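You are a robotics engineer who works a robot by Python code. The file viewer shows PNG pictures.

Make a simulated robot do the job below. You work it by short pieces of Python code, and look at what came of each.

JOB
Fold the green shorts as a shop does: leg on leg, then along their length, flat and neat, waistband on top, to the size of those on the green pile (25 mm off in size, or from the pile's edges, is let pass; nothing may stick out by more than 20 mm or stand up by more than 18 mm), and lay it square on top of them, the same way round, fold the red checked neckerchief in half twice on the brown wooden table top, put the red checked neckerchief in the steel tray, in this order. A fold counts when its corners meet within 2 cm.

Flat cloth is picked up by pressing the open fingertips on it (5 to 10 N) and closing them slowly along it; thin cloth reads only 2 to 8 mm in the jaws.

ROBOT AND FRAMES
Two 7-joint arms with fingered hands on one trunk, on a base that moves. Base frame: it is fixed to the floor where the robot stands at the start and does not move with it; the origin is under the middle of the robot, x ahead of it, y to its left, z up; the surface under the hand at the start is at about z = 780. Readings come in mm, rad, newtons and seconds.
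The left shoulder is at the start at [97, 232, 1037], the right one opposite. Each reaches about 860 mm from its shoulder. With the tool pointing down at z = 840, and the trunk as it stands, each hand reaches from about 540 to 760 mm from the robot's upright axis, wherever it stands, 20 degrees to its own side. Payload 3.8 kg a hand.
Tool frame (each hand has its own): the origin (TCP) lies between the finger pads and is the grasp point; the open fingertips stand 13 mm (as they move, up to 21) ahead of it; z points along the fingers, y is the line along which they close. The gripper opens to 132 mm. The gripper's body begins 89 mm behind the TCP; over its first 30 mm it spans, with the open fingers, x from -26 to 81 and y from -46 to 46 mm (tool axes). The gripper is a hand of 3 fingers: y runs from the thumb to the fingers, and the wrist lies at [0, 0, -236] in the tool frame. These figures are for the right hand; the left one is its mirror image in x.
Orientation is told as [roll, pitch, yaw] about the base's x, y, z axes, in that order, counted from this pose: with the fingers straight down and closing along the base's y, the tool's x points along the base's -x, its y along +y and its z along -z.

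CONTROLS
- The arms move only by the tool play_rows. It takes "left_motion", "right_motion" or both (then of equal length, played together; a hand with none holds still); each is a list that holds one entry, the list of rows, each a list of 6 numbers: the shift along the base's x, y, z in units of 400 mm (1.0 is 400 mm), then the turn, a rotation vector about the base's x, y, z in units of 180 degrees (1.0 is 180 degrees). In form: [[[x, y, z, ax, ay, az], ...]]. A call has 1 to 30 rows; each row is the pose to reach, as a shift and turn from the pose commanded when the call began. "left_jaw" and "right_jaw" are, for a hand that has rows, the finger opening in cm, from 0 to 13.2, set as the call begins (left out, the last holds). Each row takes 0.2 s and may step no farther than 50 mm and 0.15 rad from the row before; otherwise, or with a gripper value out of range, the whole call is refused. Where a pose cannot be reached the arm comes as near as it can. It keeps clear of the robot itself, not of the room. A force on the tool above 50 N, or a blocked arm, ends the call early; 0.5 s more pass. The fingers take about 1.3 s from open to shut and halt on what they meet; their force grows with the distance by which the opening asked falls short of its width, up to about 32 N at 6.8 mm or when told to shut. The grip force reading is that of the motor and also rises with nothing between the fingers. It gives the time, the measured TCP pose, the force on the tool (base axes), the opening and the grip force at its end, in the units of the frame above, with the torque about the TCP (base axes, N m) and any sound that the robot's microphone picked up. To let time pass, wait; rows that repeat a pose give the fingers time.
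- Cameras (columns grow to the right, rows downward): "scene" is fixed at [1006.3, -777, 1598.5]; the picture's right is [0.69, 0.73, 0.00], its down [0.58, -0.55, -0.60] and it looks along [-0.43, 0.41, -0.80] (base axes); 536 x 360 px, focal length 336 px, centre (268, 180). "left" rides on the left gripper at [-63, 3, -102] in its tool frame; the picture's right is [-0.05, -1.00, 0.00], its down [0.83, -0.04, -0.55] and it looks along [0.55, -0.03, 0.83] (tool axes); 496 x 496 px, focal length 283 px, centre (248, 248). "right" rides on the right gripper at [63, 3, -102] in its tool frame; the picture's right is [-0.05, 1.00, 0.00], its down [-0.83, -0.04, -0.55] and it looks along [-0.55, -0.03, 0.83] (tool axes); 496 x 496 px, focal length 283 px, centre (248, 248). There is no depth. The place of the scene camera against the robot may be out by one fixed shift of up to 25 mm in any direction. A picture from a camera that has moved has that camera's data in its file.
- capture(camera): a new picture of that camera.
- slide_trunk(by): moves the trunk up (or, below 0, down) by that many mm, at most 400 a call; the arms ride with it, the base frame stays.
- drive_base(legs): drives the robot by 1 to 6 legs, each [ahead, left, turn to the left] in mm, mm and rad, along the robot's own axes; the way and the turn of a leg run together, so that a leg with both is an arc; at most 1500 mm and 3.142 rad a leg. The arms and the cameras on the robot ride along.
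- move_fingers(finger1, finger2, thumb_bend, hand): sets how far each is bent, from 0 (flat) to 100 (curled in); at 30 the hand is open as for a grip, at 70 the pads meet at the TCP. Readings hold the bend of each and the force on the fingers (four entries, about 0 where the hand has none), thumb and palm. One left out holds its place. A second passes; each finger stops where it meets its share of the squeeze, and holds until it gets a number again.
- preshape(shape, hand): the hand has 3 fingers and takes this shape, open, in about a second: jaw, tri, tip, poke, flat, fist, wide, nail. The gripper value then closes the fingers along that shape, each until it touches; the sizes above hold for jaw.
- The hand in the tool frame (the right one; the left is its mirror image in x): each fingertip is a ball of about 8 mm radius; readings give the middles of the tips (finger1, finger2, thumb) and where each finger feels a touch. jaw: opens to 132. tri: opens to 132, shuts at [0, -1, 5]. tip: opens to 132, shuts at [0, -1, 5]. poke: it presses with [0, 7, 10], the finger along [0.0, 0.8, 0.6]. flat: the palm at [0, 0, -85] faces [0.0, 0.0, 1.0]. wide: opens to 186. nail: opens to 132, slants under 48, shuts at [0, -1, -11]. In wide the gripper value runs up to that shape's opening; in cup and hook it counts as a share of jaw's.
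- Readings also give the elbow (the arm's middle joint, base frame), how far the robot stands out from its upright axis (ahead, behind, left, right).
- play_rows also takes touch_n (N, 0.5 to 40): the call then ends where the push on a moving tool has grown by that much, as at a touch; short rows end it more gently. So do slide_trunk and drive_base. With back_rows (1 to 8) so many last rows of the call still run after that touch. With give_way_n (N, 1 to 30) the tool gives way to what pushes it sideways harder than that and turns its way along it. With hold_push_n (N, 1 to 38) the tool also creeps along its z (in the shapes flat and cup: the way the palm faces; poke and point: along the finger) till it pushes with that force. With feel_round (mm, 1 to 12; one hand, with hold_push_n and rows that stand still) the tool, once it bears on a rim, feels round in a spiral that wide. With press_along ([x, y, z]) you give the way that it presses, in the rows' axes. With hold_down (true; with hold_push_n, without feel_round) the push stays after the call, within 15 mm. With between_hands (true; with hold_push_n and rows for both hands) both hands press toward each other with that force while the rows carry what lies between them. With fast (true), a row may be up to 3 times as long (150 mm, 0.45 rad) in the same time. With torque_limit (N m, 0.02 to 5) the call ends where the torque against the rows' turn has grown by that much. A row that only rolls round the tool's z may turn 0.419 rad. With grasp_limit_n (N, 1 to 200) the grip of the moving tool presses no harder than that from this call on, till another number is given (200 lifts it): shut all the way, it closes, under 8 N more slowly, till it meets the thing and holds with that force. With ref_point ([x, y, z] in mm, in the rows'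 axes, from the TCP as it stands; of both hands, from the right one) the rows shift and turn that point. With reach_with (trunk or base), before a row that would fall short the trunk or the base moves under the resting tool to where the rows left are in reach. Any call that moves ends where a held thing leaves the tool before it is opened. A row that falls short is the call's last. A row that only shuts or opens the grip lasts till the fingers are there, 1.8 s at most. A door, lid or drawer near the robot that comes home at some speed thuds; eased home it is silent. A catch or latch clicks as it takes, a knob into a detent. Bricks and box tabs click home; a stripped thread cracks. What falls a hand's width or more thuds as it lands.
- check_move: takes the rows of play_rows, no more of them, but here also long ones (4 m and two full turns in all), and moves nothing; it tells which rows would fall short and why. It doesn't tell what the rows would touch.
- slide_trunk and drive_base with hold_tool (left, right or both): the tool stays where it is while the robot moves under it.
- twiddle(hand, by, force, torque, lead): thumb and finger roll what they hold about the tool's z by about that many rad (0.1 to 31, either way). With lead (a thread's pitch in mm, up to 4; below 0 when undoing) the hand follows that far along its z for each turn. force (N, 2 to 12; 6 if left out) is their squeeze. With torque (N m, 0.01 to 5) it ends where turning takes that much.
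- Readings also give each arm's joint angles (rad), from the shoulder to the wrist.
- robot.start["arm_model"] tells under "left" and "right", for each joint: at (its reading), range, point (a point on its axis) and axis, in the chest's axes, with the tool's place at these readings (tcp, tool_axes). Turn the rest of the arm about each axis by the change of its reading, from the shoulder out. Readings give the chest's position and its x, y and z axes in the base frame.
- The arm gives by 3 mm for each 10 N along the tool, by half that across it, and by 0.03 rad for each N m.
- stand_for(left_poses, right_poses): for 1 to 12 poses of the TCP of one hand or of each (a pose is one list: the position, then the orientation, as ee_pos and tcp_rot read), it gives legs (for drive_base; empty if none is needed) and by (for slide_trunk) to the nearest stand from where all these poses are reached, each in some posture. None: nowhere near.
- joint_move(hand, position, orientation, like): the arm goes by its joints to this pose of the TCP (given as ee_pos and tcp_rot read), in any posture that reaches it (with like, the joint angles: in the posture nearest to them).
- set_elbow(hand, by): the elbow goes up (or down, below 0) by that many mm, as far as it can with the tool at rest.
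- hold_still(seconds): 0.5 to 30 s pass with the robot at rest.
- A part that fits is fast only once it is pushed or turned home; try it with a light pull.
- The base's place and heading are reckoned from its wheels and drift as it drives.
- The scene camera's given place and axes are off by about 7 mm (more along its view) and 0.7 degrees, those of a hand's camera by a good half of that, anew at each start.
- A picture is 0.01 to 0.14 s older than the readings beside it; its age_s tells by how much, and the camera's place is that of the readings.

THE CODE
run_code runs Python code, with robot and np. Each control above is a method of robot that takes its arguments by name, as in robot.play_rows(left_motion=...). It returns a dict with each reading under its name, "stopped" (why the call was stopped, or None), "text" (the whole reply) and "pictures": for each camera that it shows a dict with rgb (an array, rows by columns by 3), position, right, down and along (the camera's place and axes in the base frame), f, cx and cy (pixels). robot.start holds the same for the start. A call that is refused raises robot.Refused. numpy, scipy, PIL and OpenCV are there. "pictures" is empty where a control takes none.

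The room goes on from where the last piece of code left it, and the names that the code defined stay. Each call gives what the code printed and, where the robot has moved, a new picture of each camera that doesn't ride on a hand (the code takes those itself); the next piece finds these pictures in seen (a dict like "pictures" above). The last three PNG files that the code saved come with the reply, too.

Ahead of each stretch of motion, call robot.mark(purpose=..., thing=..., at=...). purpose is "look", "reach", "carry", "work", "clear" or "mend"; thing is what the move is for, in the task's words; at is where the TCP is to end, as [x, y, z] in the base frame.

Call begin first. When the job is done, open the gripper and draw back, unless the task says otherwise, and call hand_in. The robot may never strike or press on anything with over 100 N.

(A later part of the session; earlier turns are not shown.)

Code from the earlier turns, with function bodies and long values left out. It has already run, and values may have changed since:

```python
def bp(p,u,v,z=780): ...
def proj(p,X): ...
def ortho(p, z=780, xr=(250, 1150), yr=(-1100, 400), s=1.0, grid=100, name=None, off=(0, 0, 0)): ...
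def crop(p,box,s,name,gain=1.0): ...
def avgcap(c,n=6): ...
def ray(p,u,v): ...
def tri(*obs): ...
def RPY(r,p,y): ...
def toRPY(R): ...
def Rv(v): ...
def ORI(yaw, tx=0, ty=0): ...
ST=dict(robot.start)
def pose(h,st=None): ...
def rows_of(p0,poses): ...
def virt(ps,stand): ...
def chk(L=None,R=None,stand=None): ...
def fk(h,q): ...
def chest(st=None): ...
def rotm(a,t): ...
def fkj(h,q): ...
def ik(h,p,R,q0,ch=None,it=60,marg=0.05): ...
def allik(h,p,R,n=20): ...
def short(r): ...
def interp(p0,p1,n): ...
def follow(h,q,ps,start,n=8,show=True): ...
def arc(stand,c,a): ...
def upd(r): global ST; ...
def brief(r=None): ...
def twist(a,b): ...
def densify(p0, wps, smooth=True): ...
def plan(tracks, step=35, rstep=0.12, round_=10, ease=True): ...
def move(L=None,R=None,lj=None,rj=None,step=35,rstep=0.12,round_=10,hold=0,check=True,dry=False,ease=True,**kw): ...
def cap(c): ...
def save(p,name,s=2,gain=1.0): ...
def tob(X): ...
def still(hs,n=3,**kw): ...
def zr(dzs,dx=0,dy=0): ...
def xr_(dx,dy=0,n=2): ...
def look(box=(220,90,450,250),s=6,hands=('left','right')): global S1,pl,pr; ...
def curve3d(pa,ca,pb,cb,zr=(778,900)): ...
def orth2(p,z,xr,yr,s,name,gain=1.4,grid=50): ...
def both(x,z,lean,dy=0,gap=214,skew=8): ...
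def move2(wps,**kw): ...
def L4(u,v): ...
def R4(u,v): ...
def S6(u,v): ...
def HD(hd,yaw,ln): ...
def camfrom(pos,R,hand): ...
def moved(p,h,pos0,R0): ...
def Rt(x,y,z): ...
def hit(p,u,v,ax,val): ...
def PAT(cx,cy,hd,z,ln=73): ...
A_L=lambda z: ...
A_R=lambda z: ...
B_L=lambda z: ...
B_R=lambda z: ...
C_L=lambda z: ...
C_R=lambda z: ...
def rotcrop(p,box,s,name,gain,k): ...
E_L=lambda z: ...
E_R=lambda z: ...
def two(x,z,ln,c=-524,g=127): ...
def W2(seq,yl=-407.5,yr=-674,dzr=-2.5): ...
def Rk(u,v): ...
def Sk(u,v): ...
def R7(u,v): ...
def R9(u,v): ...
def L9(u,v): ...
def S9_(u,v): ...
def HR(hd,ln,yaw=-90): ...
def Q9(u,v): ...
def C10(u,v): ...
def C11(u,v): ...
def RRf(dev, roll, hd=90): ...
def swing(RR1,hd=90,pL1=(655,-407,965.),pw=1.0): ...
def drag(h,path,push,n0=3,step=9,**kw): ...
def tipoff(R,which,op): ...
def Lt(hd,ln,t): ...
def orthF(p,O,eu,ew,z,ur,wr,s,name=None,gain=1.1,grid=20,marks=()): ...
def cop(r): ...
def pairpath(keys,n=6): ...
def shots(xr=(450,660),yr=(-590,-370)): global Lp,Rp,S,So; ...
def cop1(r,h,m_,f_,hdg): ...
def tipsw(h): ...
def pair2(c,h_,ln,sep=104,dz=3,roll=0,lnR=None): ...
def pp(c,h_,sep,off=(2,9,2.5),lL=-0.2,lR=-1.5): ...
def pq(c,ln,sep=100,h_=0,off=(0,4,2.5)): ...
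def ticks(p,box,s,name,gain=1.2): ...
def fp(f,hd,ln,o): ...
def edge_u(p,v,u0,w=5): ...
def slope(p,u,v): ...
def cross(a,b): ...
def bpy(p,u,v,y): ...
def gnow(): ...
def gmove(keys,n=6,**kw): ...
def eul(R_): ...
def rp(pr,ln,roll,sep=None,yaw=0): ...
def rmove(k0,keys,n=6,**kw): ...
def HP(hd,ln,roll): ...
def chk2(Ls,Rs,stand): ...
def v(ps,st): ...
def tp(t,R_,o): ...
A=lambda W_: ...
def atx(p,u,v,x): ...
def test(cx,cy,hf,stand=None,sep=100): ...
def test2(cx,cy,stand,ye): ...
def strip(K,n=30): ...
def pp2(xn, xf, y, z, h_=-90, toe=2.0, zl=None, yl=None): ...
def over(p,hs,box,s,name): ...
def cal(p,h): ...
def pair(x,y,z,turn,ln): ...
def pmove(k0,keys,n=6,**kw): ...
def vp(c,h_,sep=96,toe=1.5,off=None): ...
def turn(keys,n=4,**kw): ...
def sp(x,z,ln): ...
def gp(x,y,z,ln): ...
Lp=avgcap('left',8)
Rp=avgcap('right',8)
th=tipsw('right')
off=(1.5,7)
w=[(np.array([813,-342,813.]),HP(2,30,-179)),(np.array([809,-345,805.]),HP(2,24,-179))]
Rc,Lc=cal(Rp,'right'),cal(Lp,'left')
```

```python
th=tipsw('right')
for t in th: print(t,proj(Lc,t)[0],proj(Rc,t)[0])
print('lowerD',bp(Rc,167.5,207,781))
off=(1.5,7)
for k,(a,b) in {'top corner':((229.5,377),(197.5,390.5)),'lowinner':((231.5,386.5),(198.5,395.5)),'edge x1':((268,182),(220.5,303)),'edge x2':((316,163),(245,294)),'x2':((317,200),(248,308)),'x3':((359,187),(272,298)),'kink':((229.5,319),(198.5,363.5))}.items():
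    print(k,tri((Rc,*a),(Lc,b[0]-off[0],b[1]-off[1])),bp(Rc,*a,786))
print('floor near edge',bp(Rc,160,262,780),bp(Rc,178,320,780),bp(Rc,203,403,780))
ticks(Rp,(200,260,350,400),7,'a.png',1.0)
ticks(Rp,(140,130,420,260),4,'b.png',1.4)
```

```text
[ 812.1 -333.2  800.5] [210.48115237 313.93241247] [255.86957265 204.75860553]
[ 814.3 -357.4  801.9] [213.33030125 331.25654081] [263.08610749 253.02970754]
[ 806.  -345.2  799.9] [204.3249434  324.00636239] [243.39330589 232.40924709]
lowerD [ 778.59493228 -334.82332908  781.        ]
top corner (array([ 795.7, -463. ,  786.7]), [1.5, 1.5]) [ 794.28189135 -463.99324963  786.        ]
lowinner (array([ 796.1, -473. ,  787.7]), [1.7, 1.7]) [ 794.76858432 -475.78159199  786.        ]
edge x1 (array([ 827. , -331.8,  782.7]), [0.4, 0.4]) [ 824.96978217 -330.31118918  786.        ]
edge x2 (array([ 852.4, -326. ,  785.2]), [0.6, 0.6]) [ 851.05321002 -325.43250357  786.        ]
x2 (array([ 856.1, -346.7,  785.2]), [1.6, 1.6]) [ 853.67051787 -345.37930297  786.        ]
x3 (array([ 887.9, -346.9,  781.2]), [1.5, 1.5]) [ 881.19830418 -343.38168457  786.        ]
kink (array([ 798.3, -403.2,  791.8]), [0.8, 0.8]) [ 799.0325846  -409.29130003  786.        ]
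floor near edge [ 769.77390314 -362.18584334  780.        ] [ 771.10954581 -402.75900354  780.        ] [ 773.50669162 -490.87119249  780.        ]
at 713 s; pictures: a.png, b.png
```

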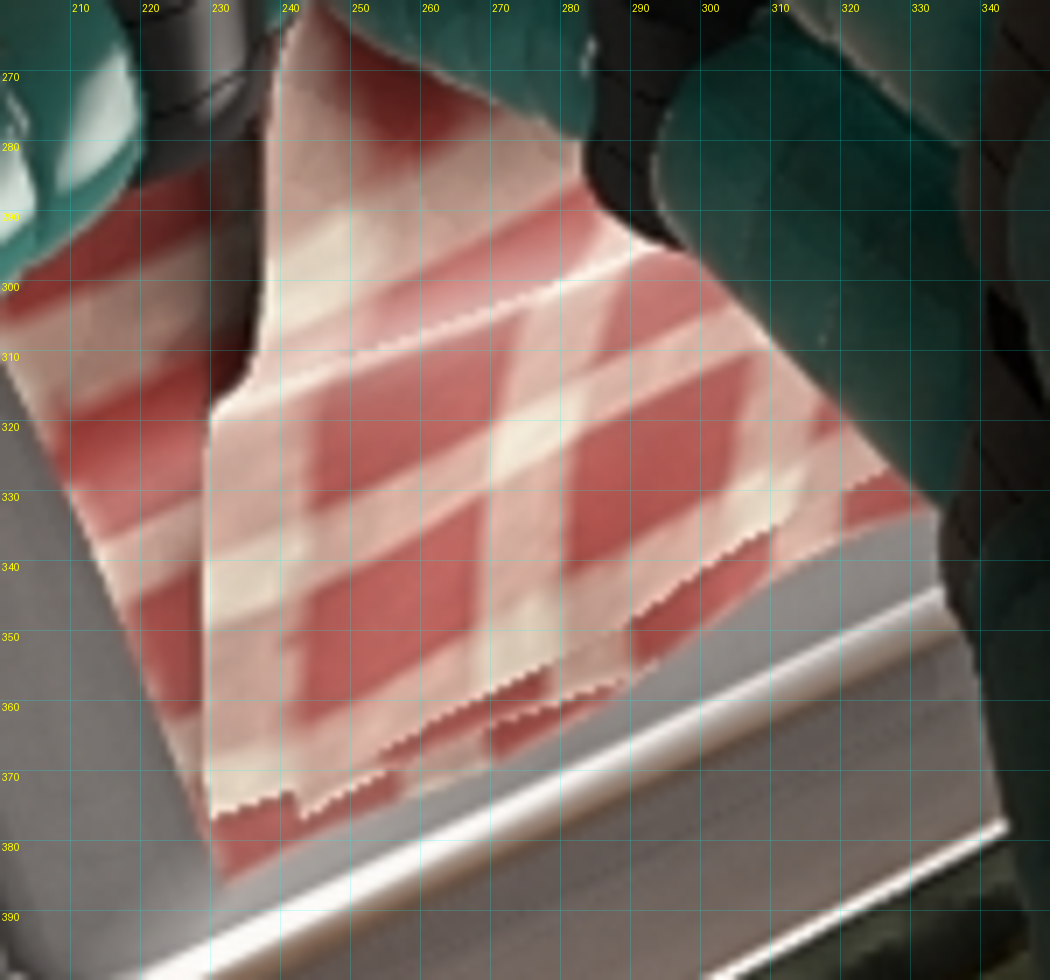

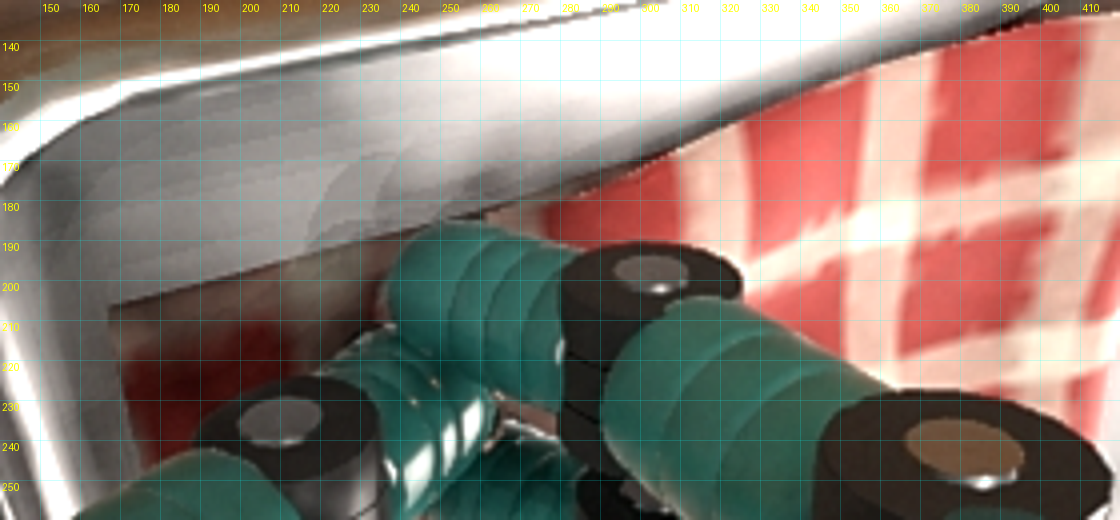

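```python
robot.mark(purpose='mend',thing='red checked neckerchief',at=[794,-345,808])
w=[(np.array([802,-345,806.5]),HP(2,18,-179)),(np.array([794.5,-345,808.]),HP(2,13,-179))]
r=move(R=w,step=2.5)
print(tipsw('right'))
shots((750,970),(-520,-320))
Rc,Lc=cal(Rp,'right'),cal(Lp,'left')
ticks(Rp,(150,130,430,410),4,'a.png',1.3)
ticks(Lp,(145,270,315,410),7,'b.png',1.5)
```

```text
stopped: None | t 714.7 []
left [800.5, -185.1, 884.9] [-24.8   0.1  89.9] F [1.0, -1.2, 0.0] open 32.6 gf 0.0 ff [0.0, 0.0, 0.0, 0.0, 0.0, 0.0] q [ 2.38  1.13 -1.82  1.42 -1.48  1.06  0.77]
right [795.4, -345.6, 807.2] [ 12.8   0.3 -89.3] F [0.0, 0.5, 0.5] open 0.0 gf 12.5 ff [0.0, 0.0, 0.1, 0.0, 0.0, 0.0] q [ 2.24  0.22 -1.63  0.51 -1.4   1.33 -2.35]
base [107.3, -427.0, 0.033] chest [157.3, -425.4, 1025.7]
[[ 798.8 -333.7  801.7]
 [ 801.1 -358.   802.7]
 [ 792.6 -345.7  802.4]]
at 715 s; pictures: scene, s.png, a.png, b.png
```

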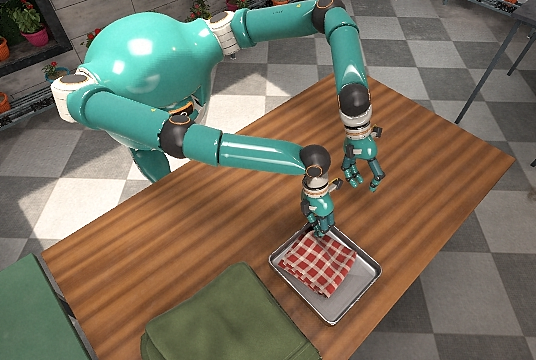

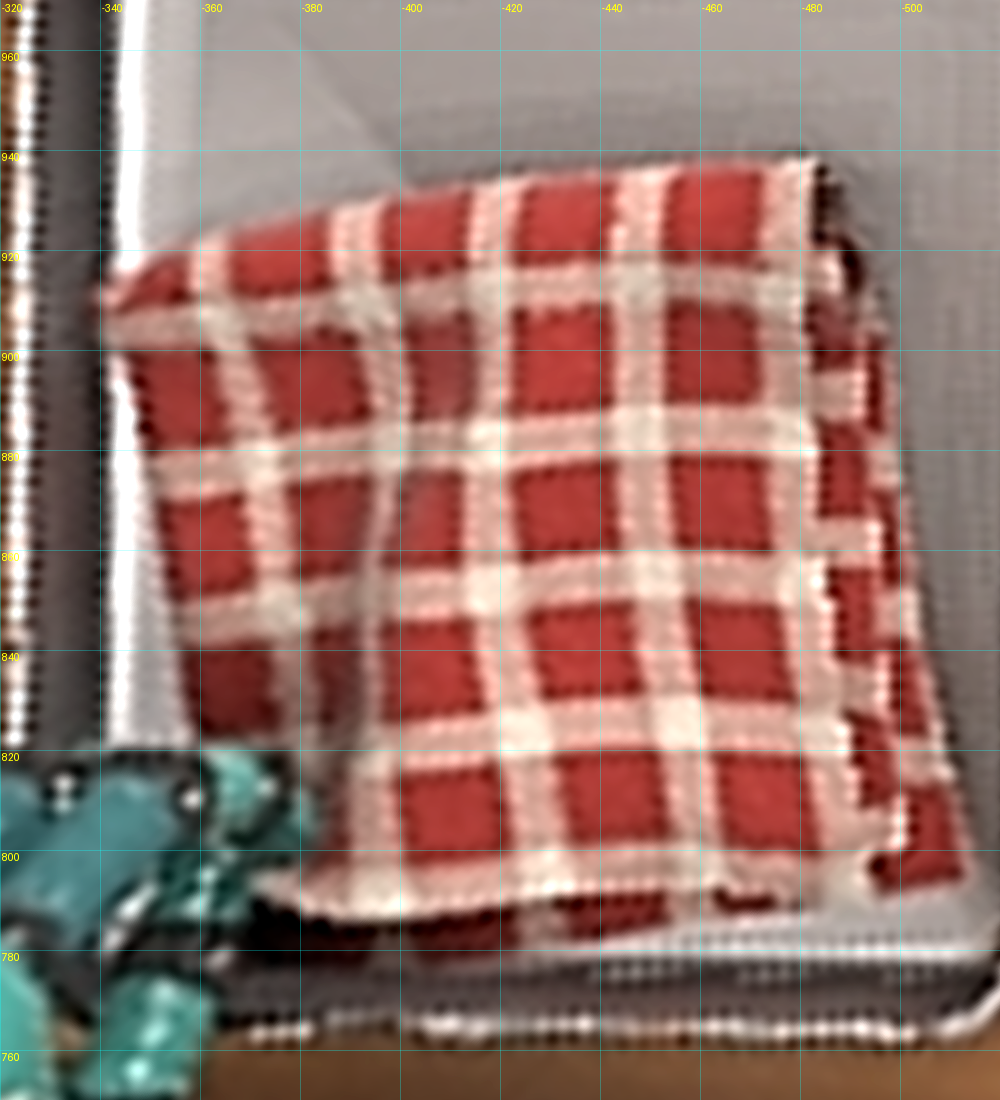

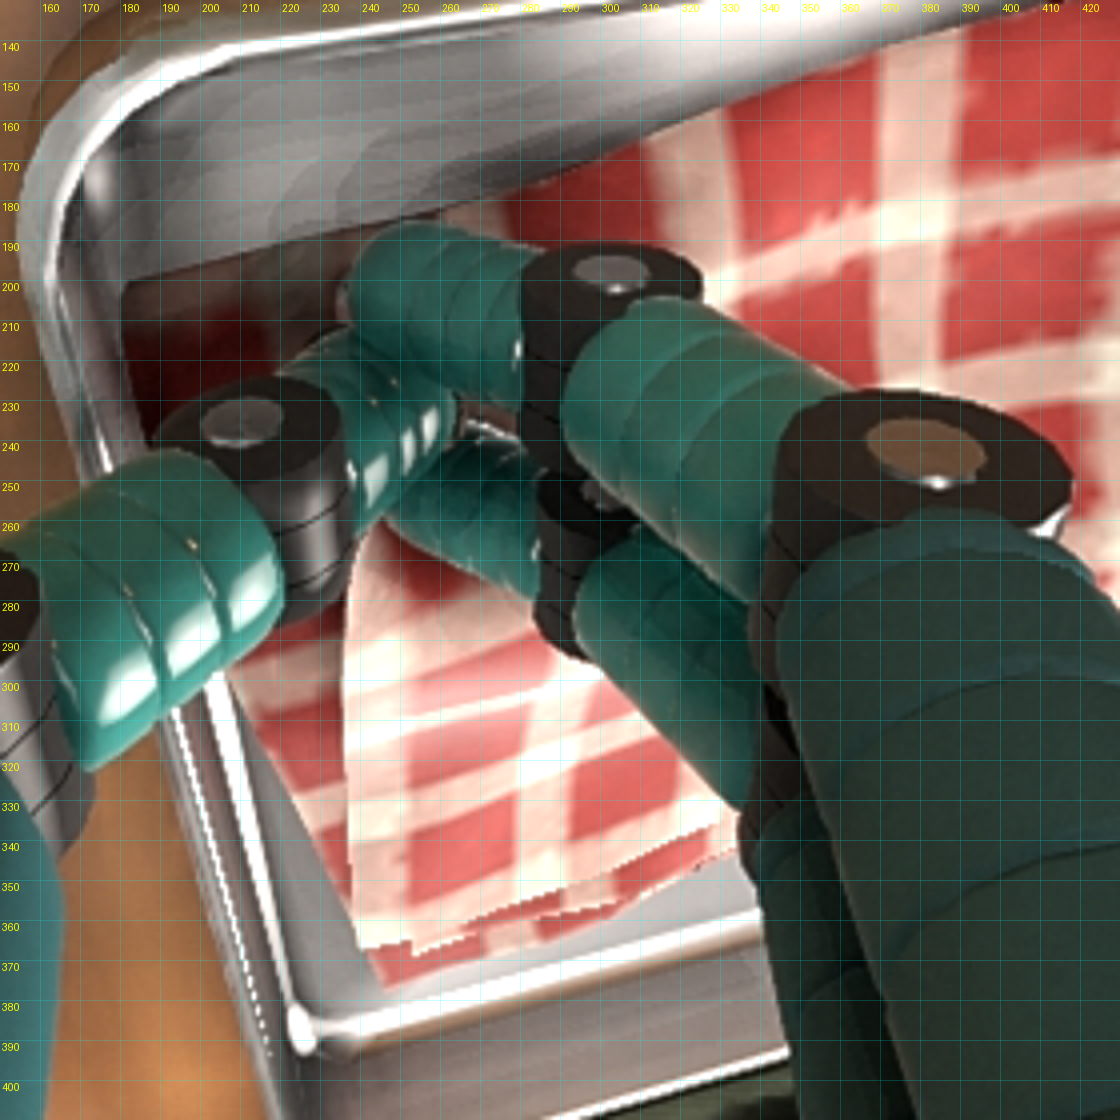

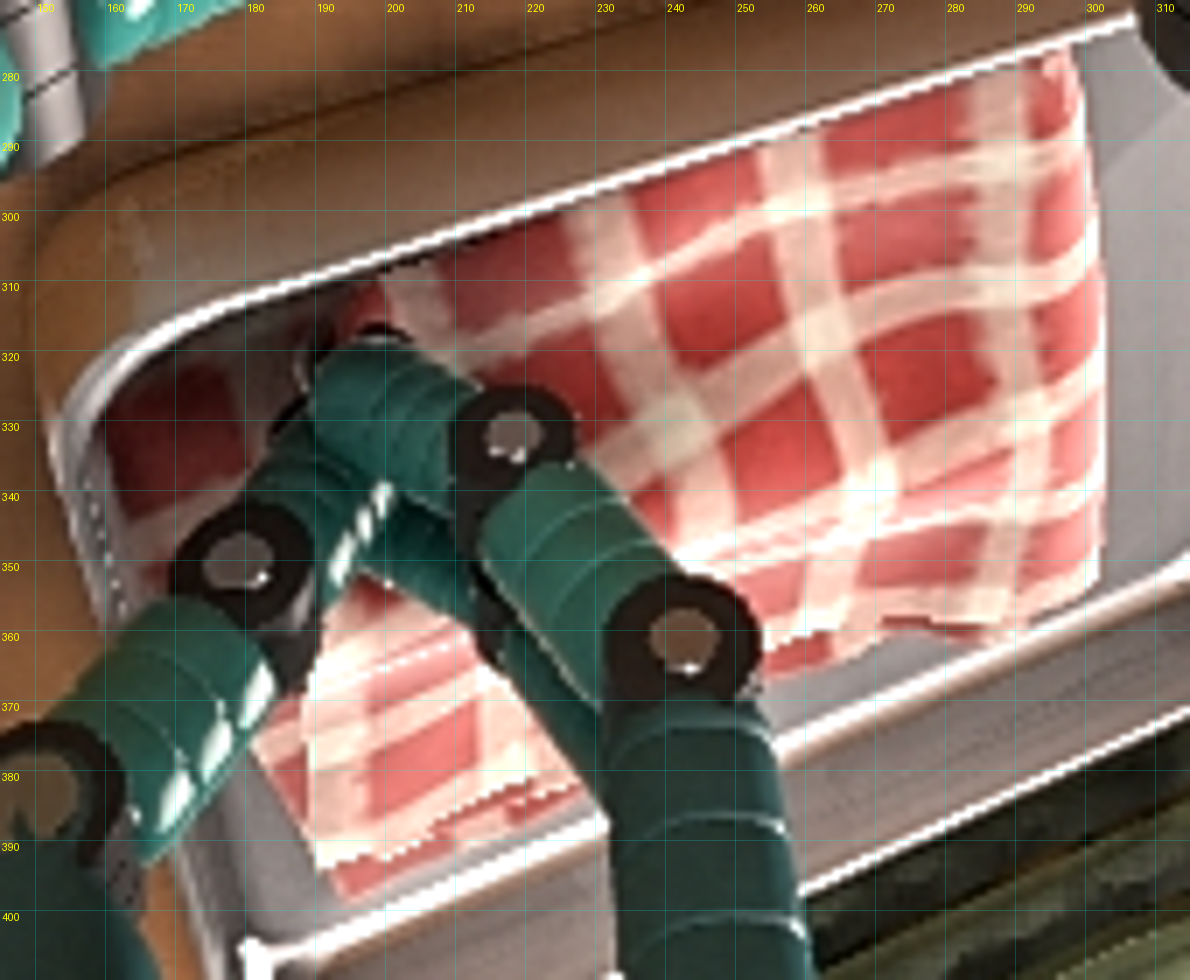

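```python
th=tipsw('right')
for t in th: print(t,proj(Lc,t)[0],proj(Rc,t)[0])
for z in (781,785,789,793): print('lowerD',bp(Rc,181,200.5,z))
off=(1.5,7)
for k,(a,b) in {'top corner':((240,367),(190.5,394)),'lowinner':((246.5,377),(194,399)),'edge x1':((268,180),(202,308)),'edge x2':((321,159),(229,298)),'x2':((326,200),(233,311)),'x3':((378,184),(259,298)),'red corner':((215,206),(176,322.5))}.items():
    print(k,tri((Rc,*a),(Lc,b[0]-off[0],b[1]-off[1])),bp(Rc,*a,786))
print('floor near edge',bp(Rc,203,300,780),bp(Rc,225,387,780))
ticks(Rp,(150,150,290,270),8,'a.png',2.0)
ticks(Lp,(145,295,215,365),14,'b.png',2.2)
```

```text
[ 798.8 -333.7  801.7] [197.05548911 319.46918784] [256.08024088 204.88316135]
[ 801.1 -358.   802.7] [200.58913737 336.59399651] [263.29414307 253.17149393]
[ 792.6 -345.7  802.4] [191.30917578 330.74343943] [243.57670624 232.6441039 ]
lowerD [ 767.70096603 -336.24264737  781.        ]
lowerD [ 767.95981477 -334.57121414  785.        ]
lowerD [ 768.21866352 -332.89978092  789.        ]
lowerD [ 768.47751226 -331.22834769  793.        ]
top corner (array([ 785.7, -446.2,  797.6]), [0.9, 0.9]) [ 785.93775461 -464.22720961  786.        ]
lowinner (array([ 788.9, -455.8,  799.4]), [0.7, 0.7]) [ 789.87805993 -477.93048796  786.        ]
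edge x1 (array([ 808.3, -330.2,  784.2]), [0.4, 0.4]) [ 808.27121262 -329.5112317   786.        ]
edge x2 (array([ 833.2, -321.8,  788.7]), [0.7, 0.7]) [ 833.66950838 -322.52096752  786.        ]
x2 (array([ 838.8, -343.3,  787.1]), [0.8, 0.8]) [ 838.38572386 -343.61515082  786.        ]
x3 (array([ 871.2, -341.2,  781.5]), [1.2, 1.2]) [ 866.34356581 -338.63026708  786.        ]
red corner (array([ 782.4, -340.1,  783.6]), [0.5, 0.5]) [ 782.69566914 -338.94420451  786.        ]
floor near edge [ 769.0472319  -400.70177724  780.        ] [ 773.15665881 -494.00682751  780.        ]
at 715 s; pictures: a.png, b.png
```

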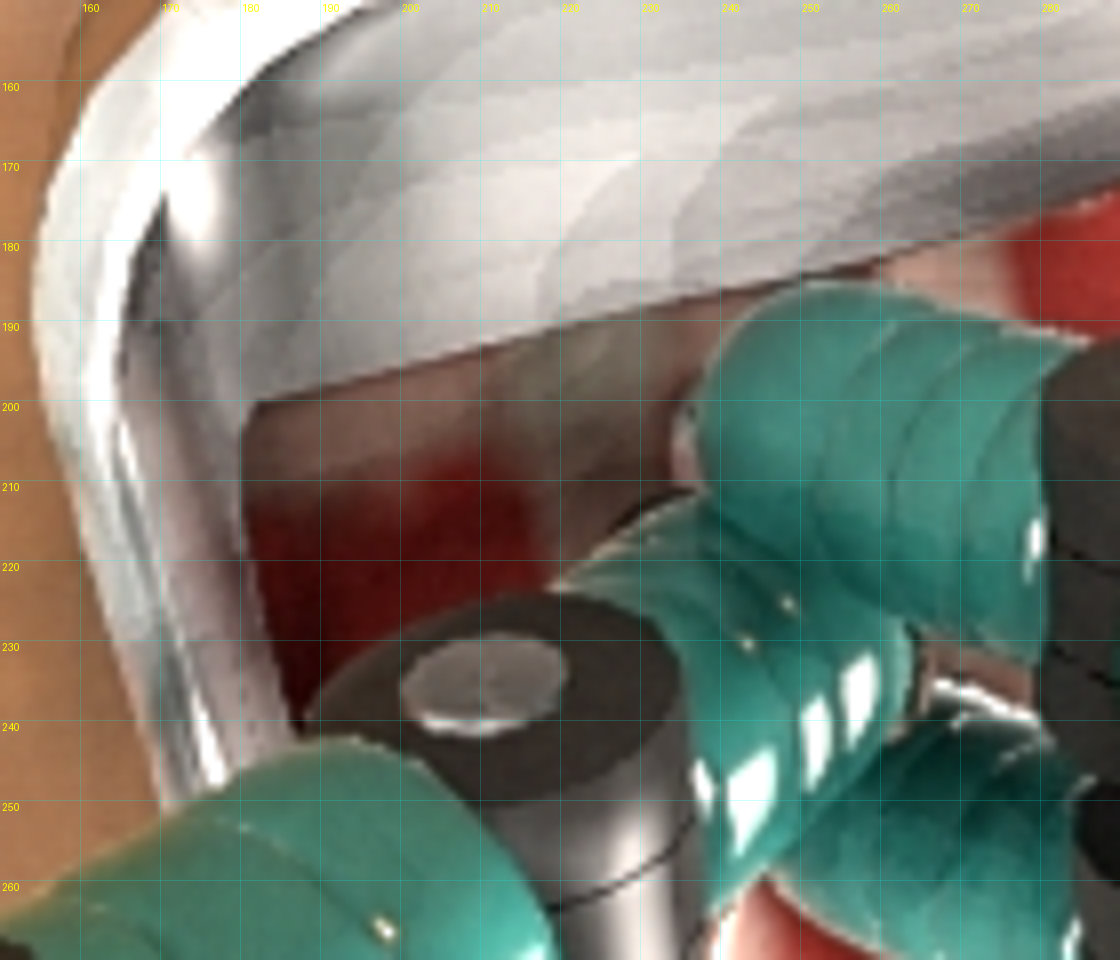

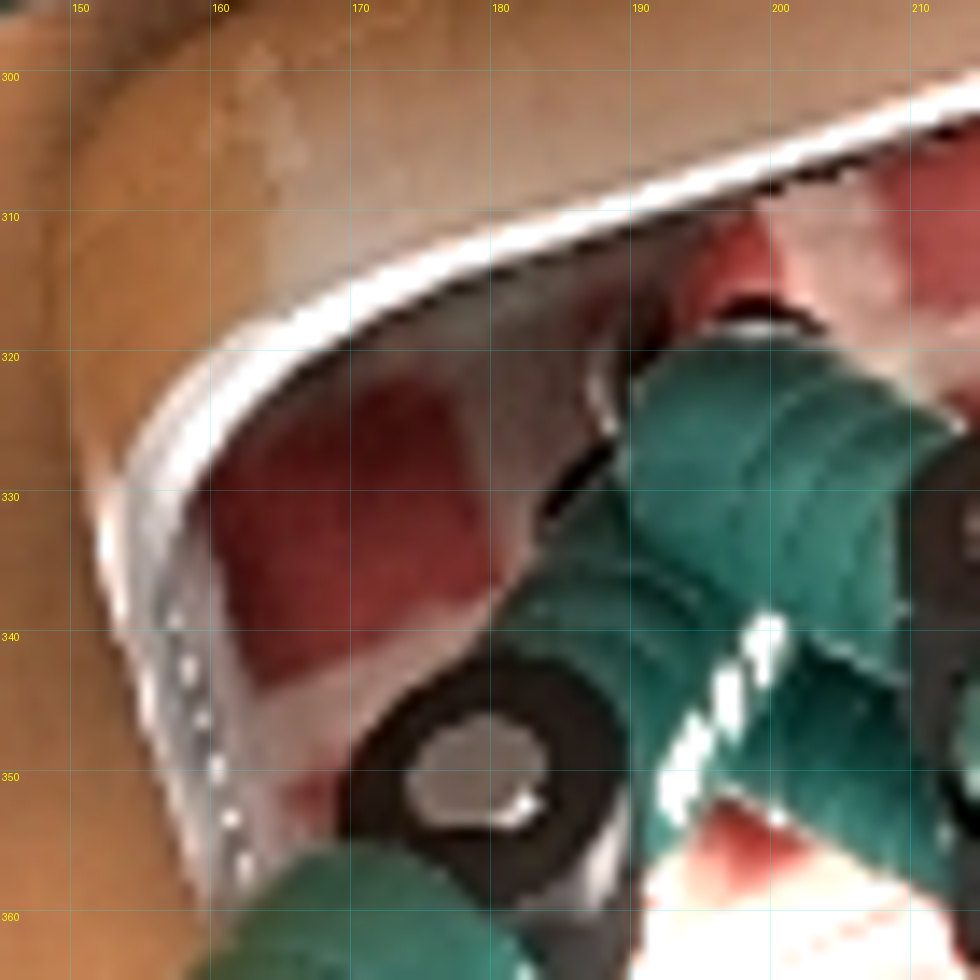

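```python
for px in [(165,205),(158,205),(176,245),(170,250)]: print(px,bp(Rc,*px,806))
print('knuckle',tri((Rc,210.5,235.5),(Lc,179.5-1.5,350-7)))
print('ruck',tri((Rc,287,297),(Lc,213-1.5,361-7)))
for ro in (-179,-140,-110,-90):
    print(ro,np.round(HP(2,10,ro),2).T.tolist())
print(ST['right_fingertips'],ST['left_fingertips'])
```

```text
(165, 205) [ 763.29595245 -326.77121442  806.        ]
(158, 205) [ 760.8464042  -326.42219494  806.        ]
(176, 245) [ 763.95968446 -344.61824712  806.        ]
(170, 250) [ 761.19227445 -346.54885263  806.        ]
knuckle (array([ 777.4, -335.5,  818.3]), [0.6, 0.6])
ruck (array([ 810.2, -381.4,  809.6]), [0.6, 0.6])
-179 [[-0.02, 1.0, 0.0], [0.98, 0.02, 0.17], [0.17, 0.01, -0.98]]
-140 [[0.61, 0.79, 0.11], [0.78, -0.62, 0.13], [0.17, 0.01, -0.98]]
-110 [[0.91, 0.37, 0.16], [0.37, -0.93, 0.06], [0.17, 0.01, -0.98]]
-90 [[0.98, 0.03, 0.17], [0.03, -1.0, -0.0], [0.17, 0.01, -0.98]]
[[11.8, 2.2, 6.2], [-12.5, 4.4, 5.5], [-0.1, -3.8, 4.1]] [[-12.3, 23.7, 4.7], [11.3, 23.8, 4.2], [-0.1, -24.8, 4.4]]
at 715 s; pictures: none, as the robot has not moved
```

```python
robot.mark(purpose='mend',thing='red checked neckerchief',at=[786,-346,840])
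r=move(R=[(np.array([796.5,-346,808.]),HP(2,7,-179))],step=3)
w=[(np.array([796.5,-346,808.5]),HP(2,7,-179)),(np.array([795,-346,814.]),HP(2,7,-179)),(np.array([790,-346,826.]),HP(2,7,-179)),(np.array([787,-346,842.]),HP(2,7,-179))]
r=move(R=w,rj=1.3,step=4)
print(tipsw('right'))
shots((750,970),(-520,-320))
Rc,Lc=cal(Rp,'right'),cal(Lp,'left')
ticks(Rp,(150,100,430,380),4,'a.png',1.3)
ticks(Lp,(145,270,315,410),7,'b.png',1.5)
```

```text
CHECK 1 rows: right hand would fall short: row 1 (row 1: the arm is stretched; short by 1.0 mm and 0.07 rad; no clear posture reaches the last pose from here; it does with the base 100.0 mm ahead and 0.0 to the left; it does with the tool turned by [0.192, -0.175, 0.017] rad about the base axes; with reach_with the robot looks for a place from which the rows are in reach)
CHECK 11 rows: right hand would fall short: row 2, 3, 4, 5, 6, 7, 8, 9, 10, 11 (row 2: the arm is stretched; short by 4.0 mm and 0.052 rad; no clear posture reaches the last pose from here; it does with the base 100.0 mm ahead and 0.0 to the left; it does with the tool turned by [0.192, -0.175, 0.017] rad about the base axes; with reach_with the robot looks for a place from which the rows are in reach)
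[[ 798.8 -333.7  801.7]
 [ 801.1 -358.   802.7]
 [ 792.6 -345.7  802.4]]
at 715 s; pictures: scene, s.png, a.png, b.png
```

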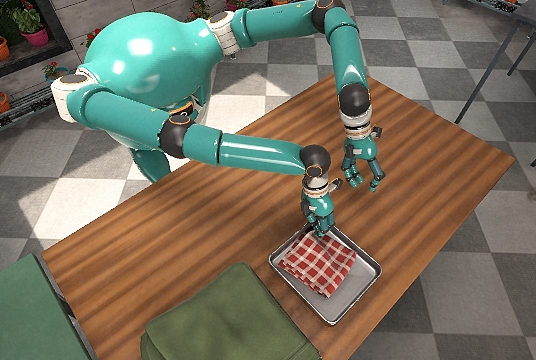

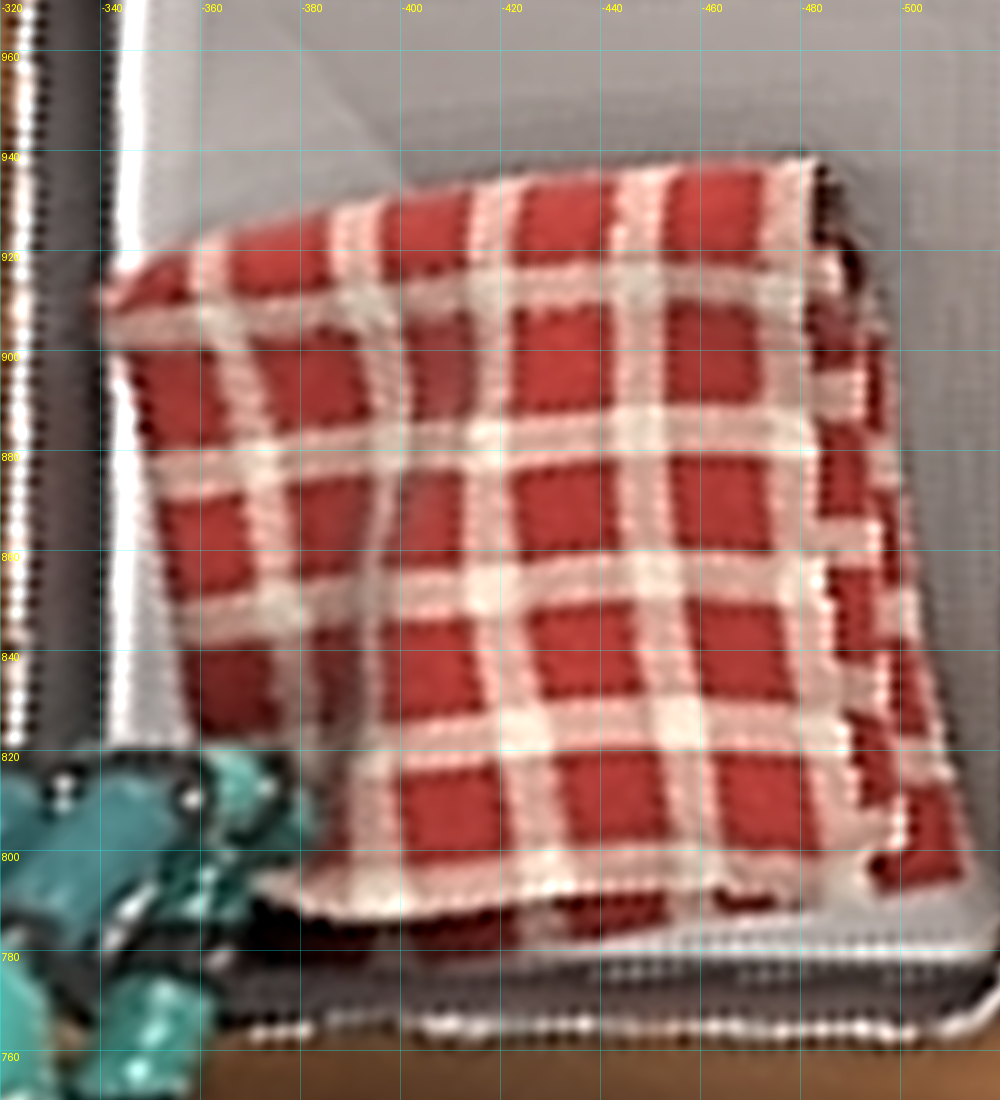

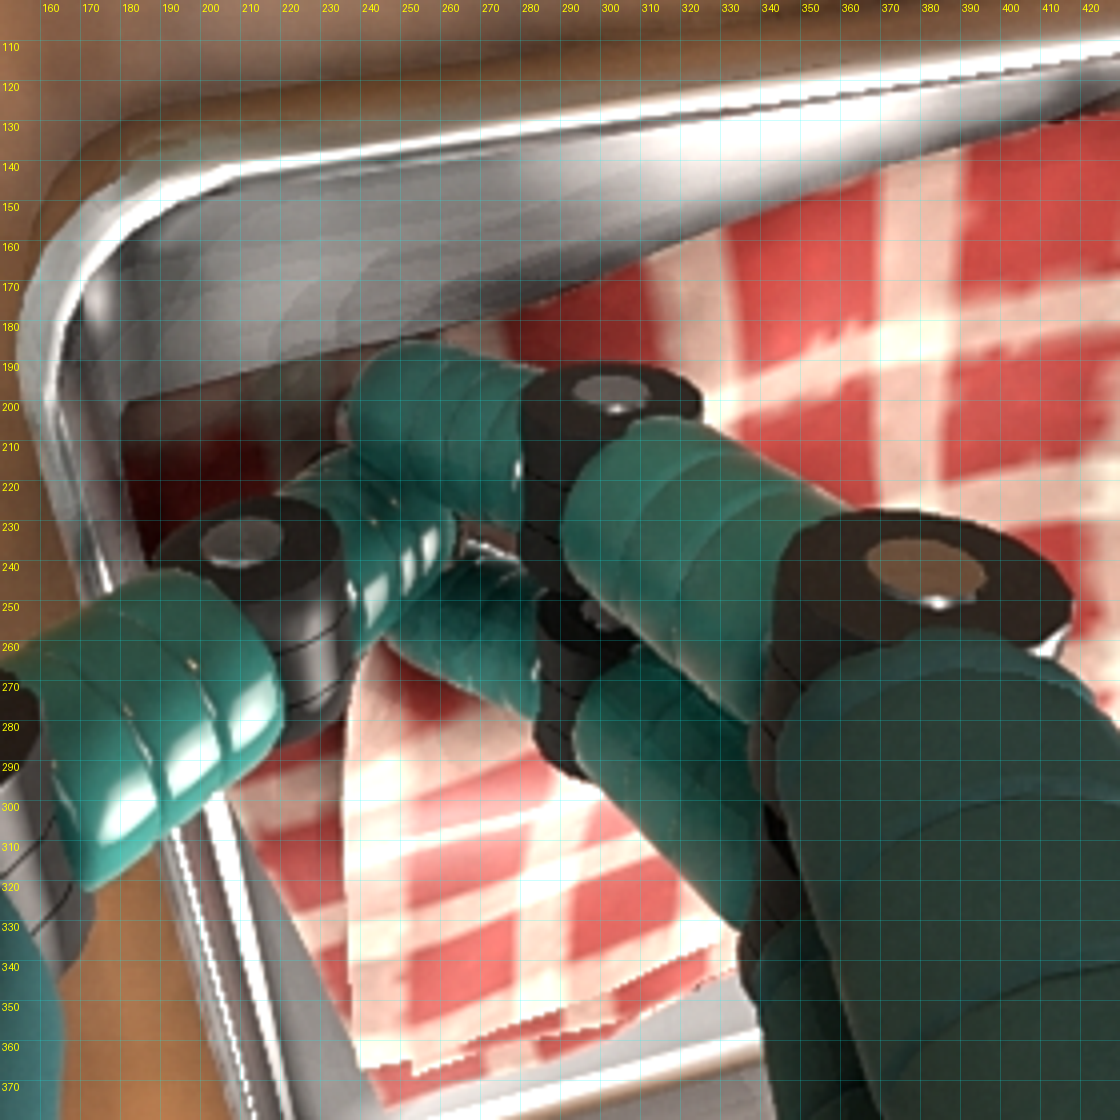

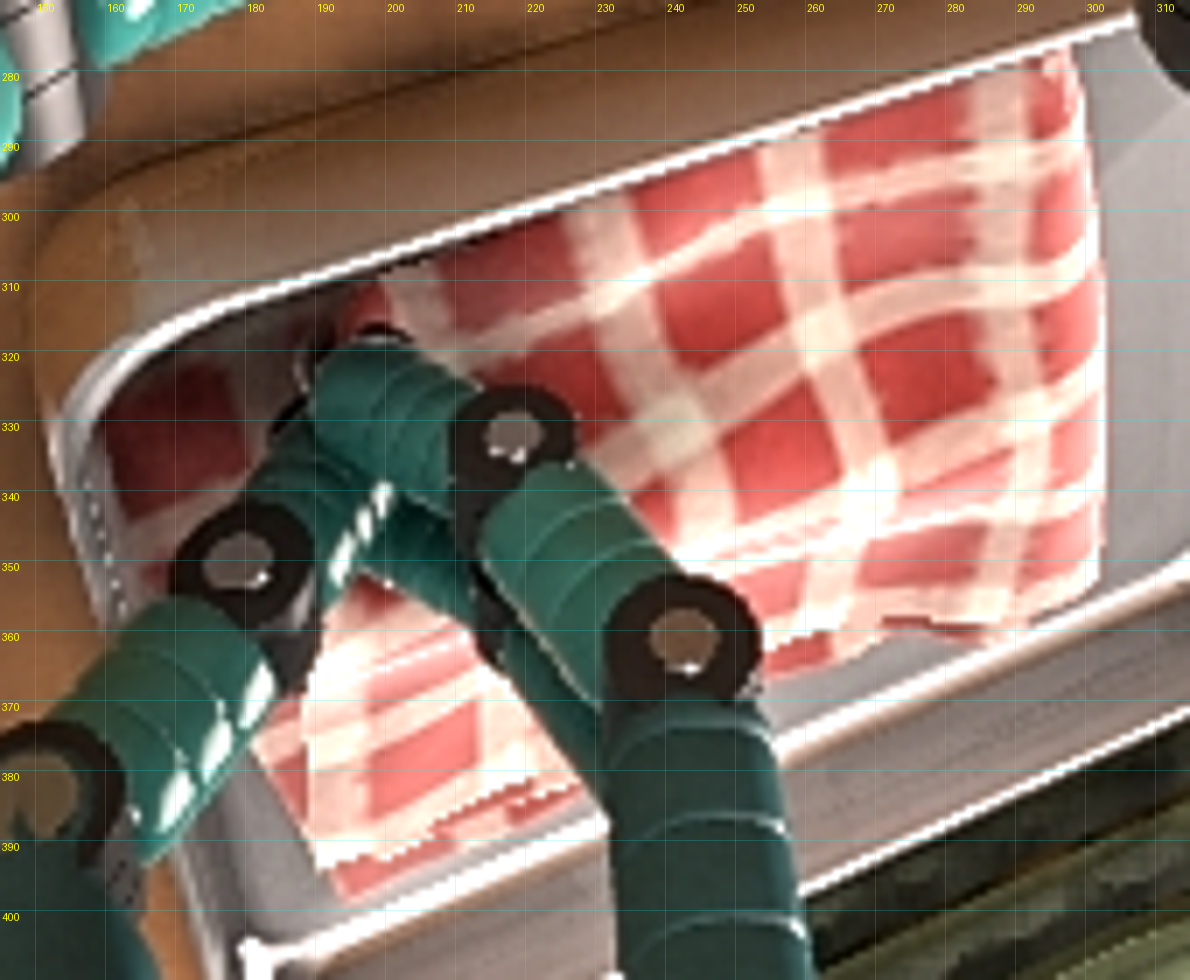

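```python
print(ST['right_bend'])
w=[(np.array([794,-345.6,812.]),HP(2,14,-179)),(np.array([788,-345.6,824.]),HP(2,15,-179)),(np.array([785,-346,842.]),HP(2,17,-179))]
print(move(R=w,step=4,dry=True))
robot.mark(purpose='mend',thing='red checked neckerchief',at=[785,-346,842])
r=robot.move_fingers(finger1=64,finger2=64,hand='right');upd(r)
print(ST['right_bend'],tipsw('right'))
shots((750,970),(-520,-320))
Rc,Lc=cal(Rp,'right'),cal(Lp,'left')
ticks(Rp,(150,130,430,410),4,'a.png',1.3)
ticks(Lp,(145,270,315,410),7,'b.png',1.5)
```

```text
[72.0, 71.0, 70.0]
CHECK 11 rows: every row is in reach
None
[63.0, 63.0, 91.0] [[ 815.3 -333.5  804.6]
 [ 814.7 -356.8  806.1]
 [ 804.5 -344.8  812.9]]
at 716 s; pictures: scene, s.png, a.png, b.png
```

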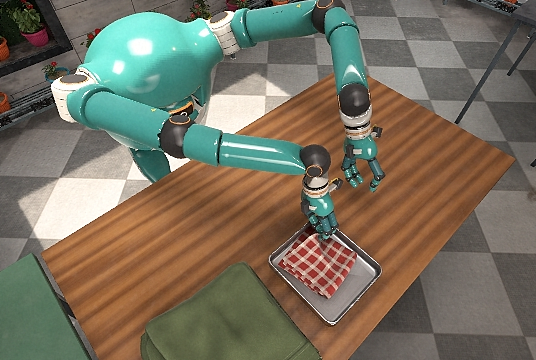

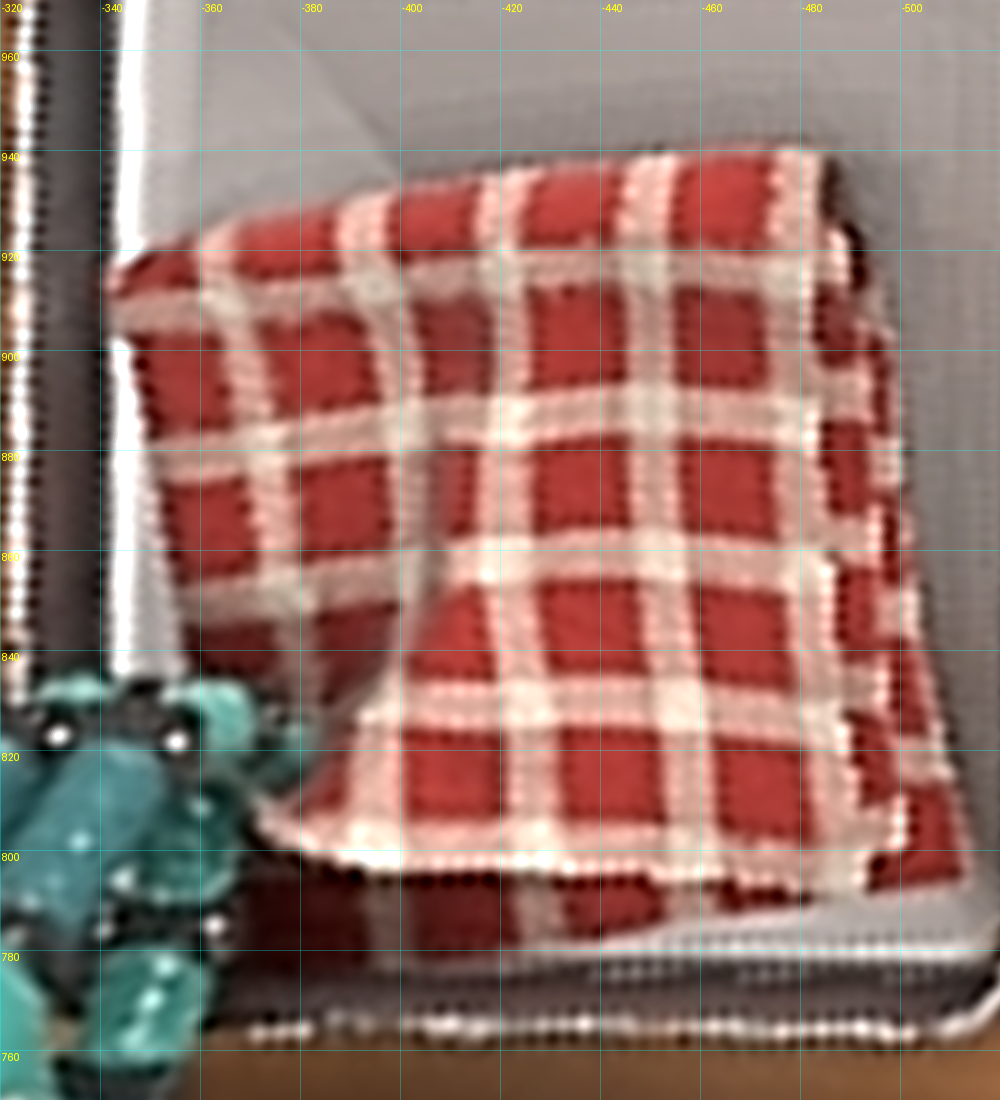

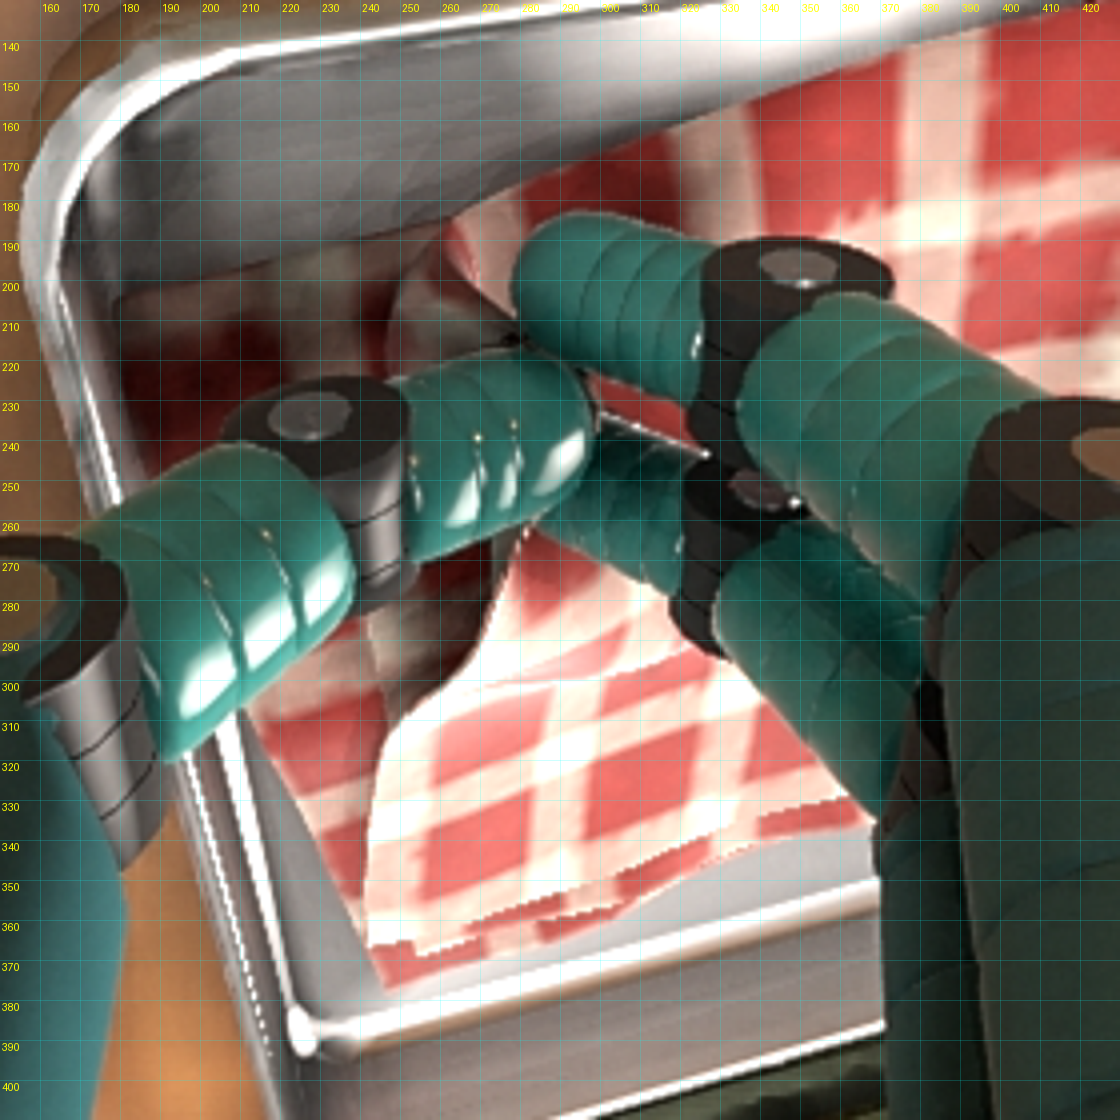

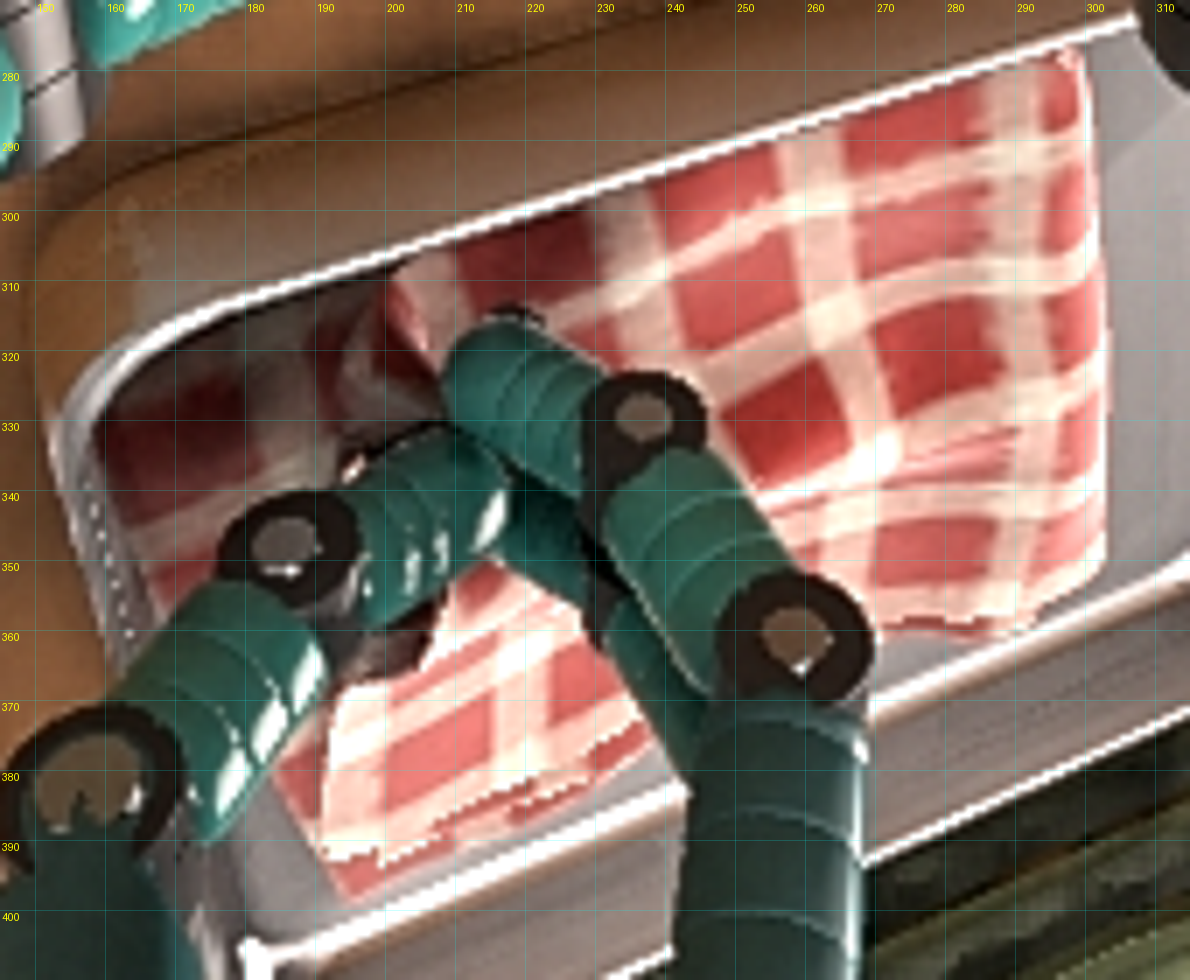

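```python
robot.mark(purpose='mend',thing='red checked neckerchief',at=[785,-346,842])
r=move(R=[(np.array([786,-346,808.5]),HP(2,13,-179))],step=3)
print(ST['right_bend'],tipsw('right'))
r=robot.move_fingers(thumb_bend=74,hand='right');upd(r)
print(ST['right_bend'],tipsw('right'),ST['right_wrist_force'])
shots((750,970),(-520,-320))
Rc,Lc=cal(Rp,'right'),cal(Lp,'left')
ticks(Rp,(150,130,430,410),4,'a.png',1.3)
ticks(Lp,(145,270,315,410),7,'b.png',1.5)
```

```text
stopped: None | t 717.2 []
left [800.5, -185.1, 884.9] [-24.8   0.1  89.9] F [1.1, -1.3, 0.0] open 32.6 gf 0.0 ff [0.0, 0.0, 0.1, 0.0, 0.0, 0.1] q [ 2.38  1.13 -1.82  1.42 -1.48  1.06  0.77]
right [786.7, -345.6, 809.6] [ 13.    0.2 -88.8] F [0.0, 0.4, 0.0] open 2.0 gf 0.0 ff [0.0, 0.1, 0.1, 0.1, 0.0, 0.1] q [ 2.25  0.28 -1.64  0.65 -1.41  1.31 -2.28]
base [107.3, -427.0, 0.033] chest [157.3, -425.4, 1025.7]
[64.0, 63.0, 94.0] [[ 805.8 -333.1  807.9]
 [ 806.2 -356.9  808.9]
 [ 795.  -345.3  813.4]]
[64.0, 64.0, 74.0] [[ 804.8 -333.   809.2]
 [ 805.6 -357.1  807.3]
 [ 784.4 -345.1  807.7]] [-0.1, 0.5, -0.1]
at 718 s; pictures: scene, s.png, a.png, b.png
```

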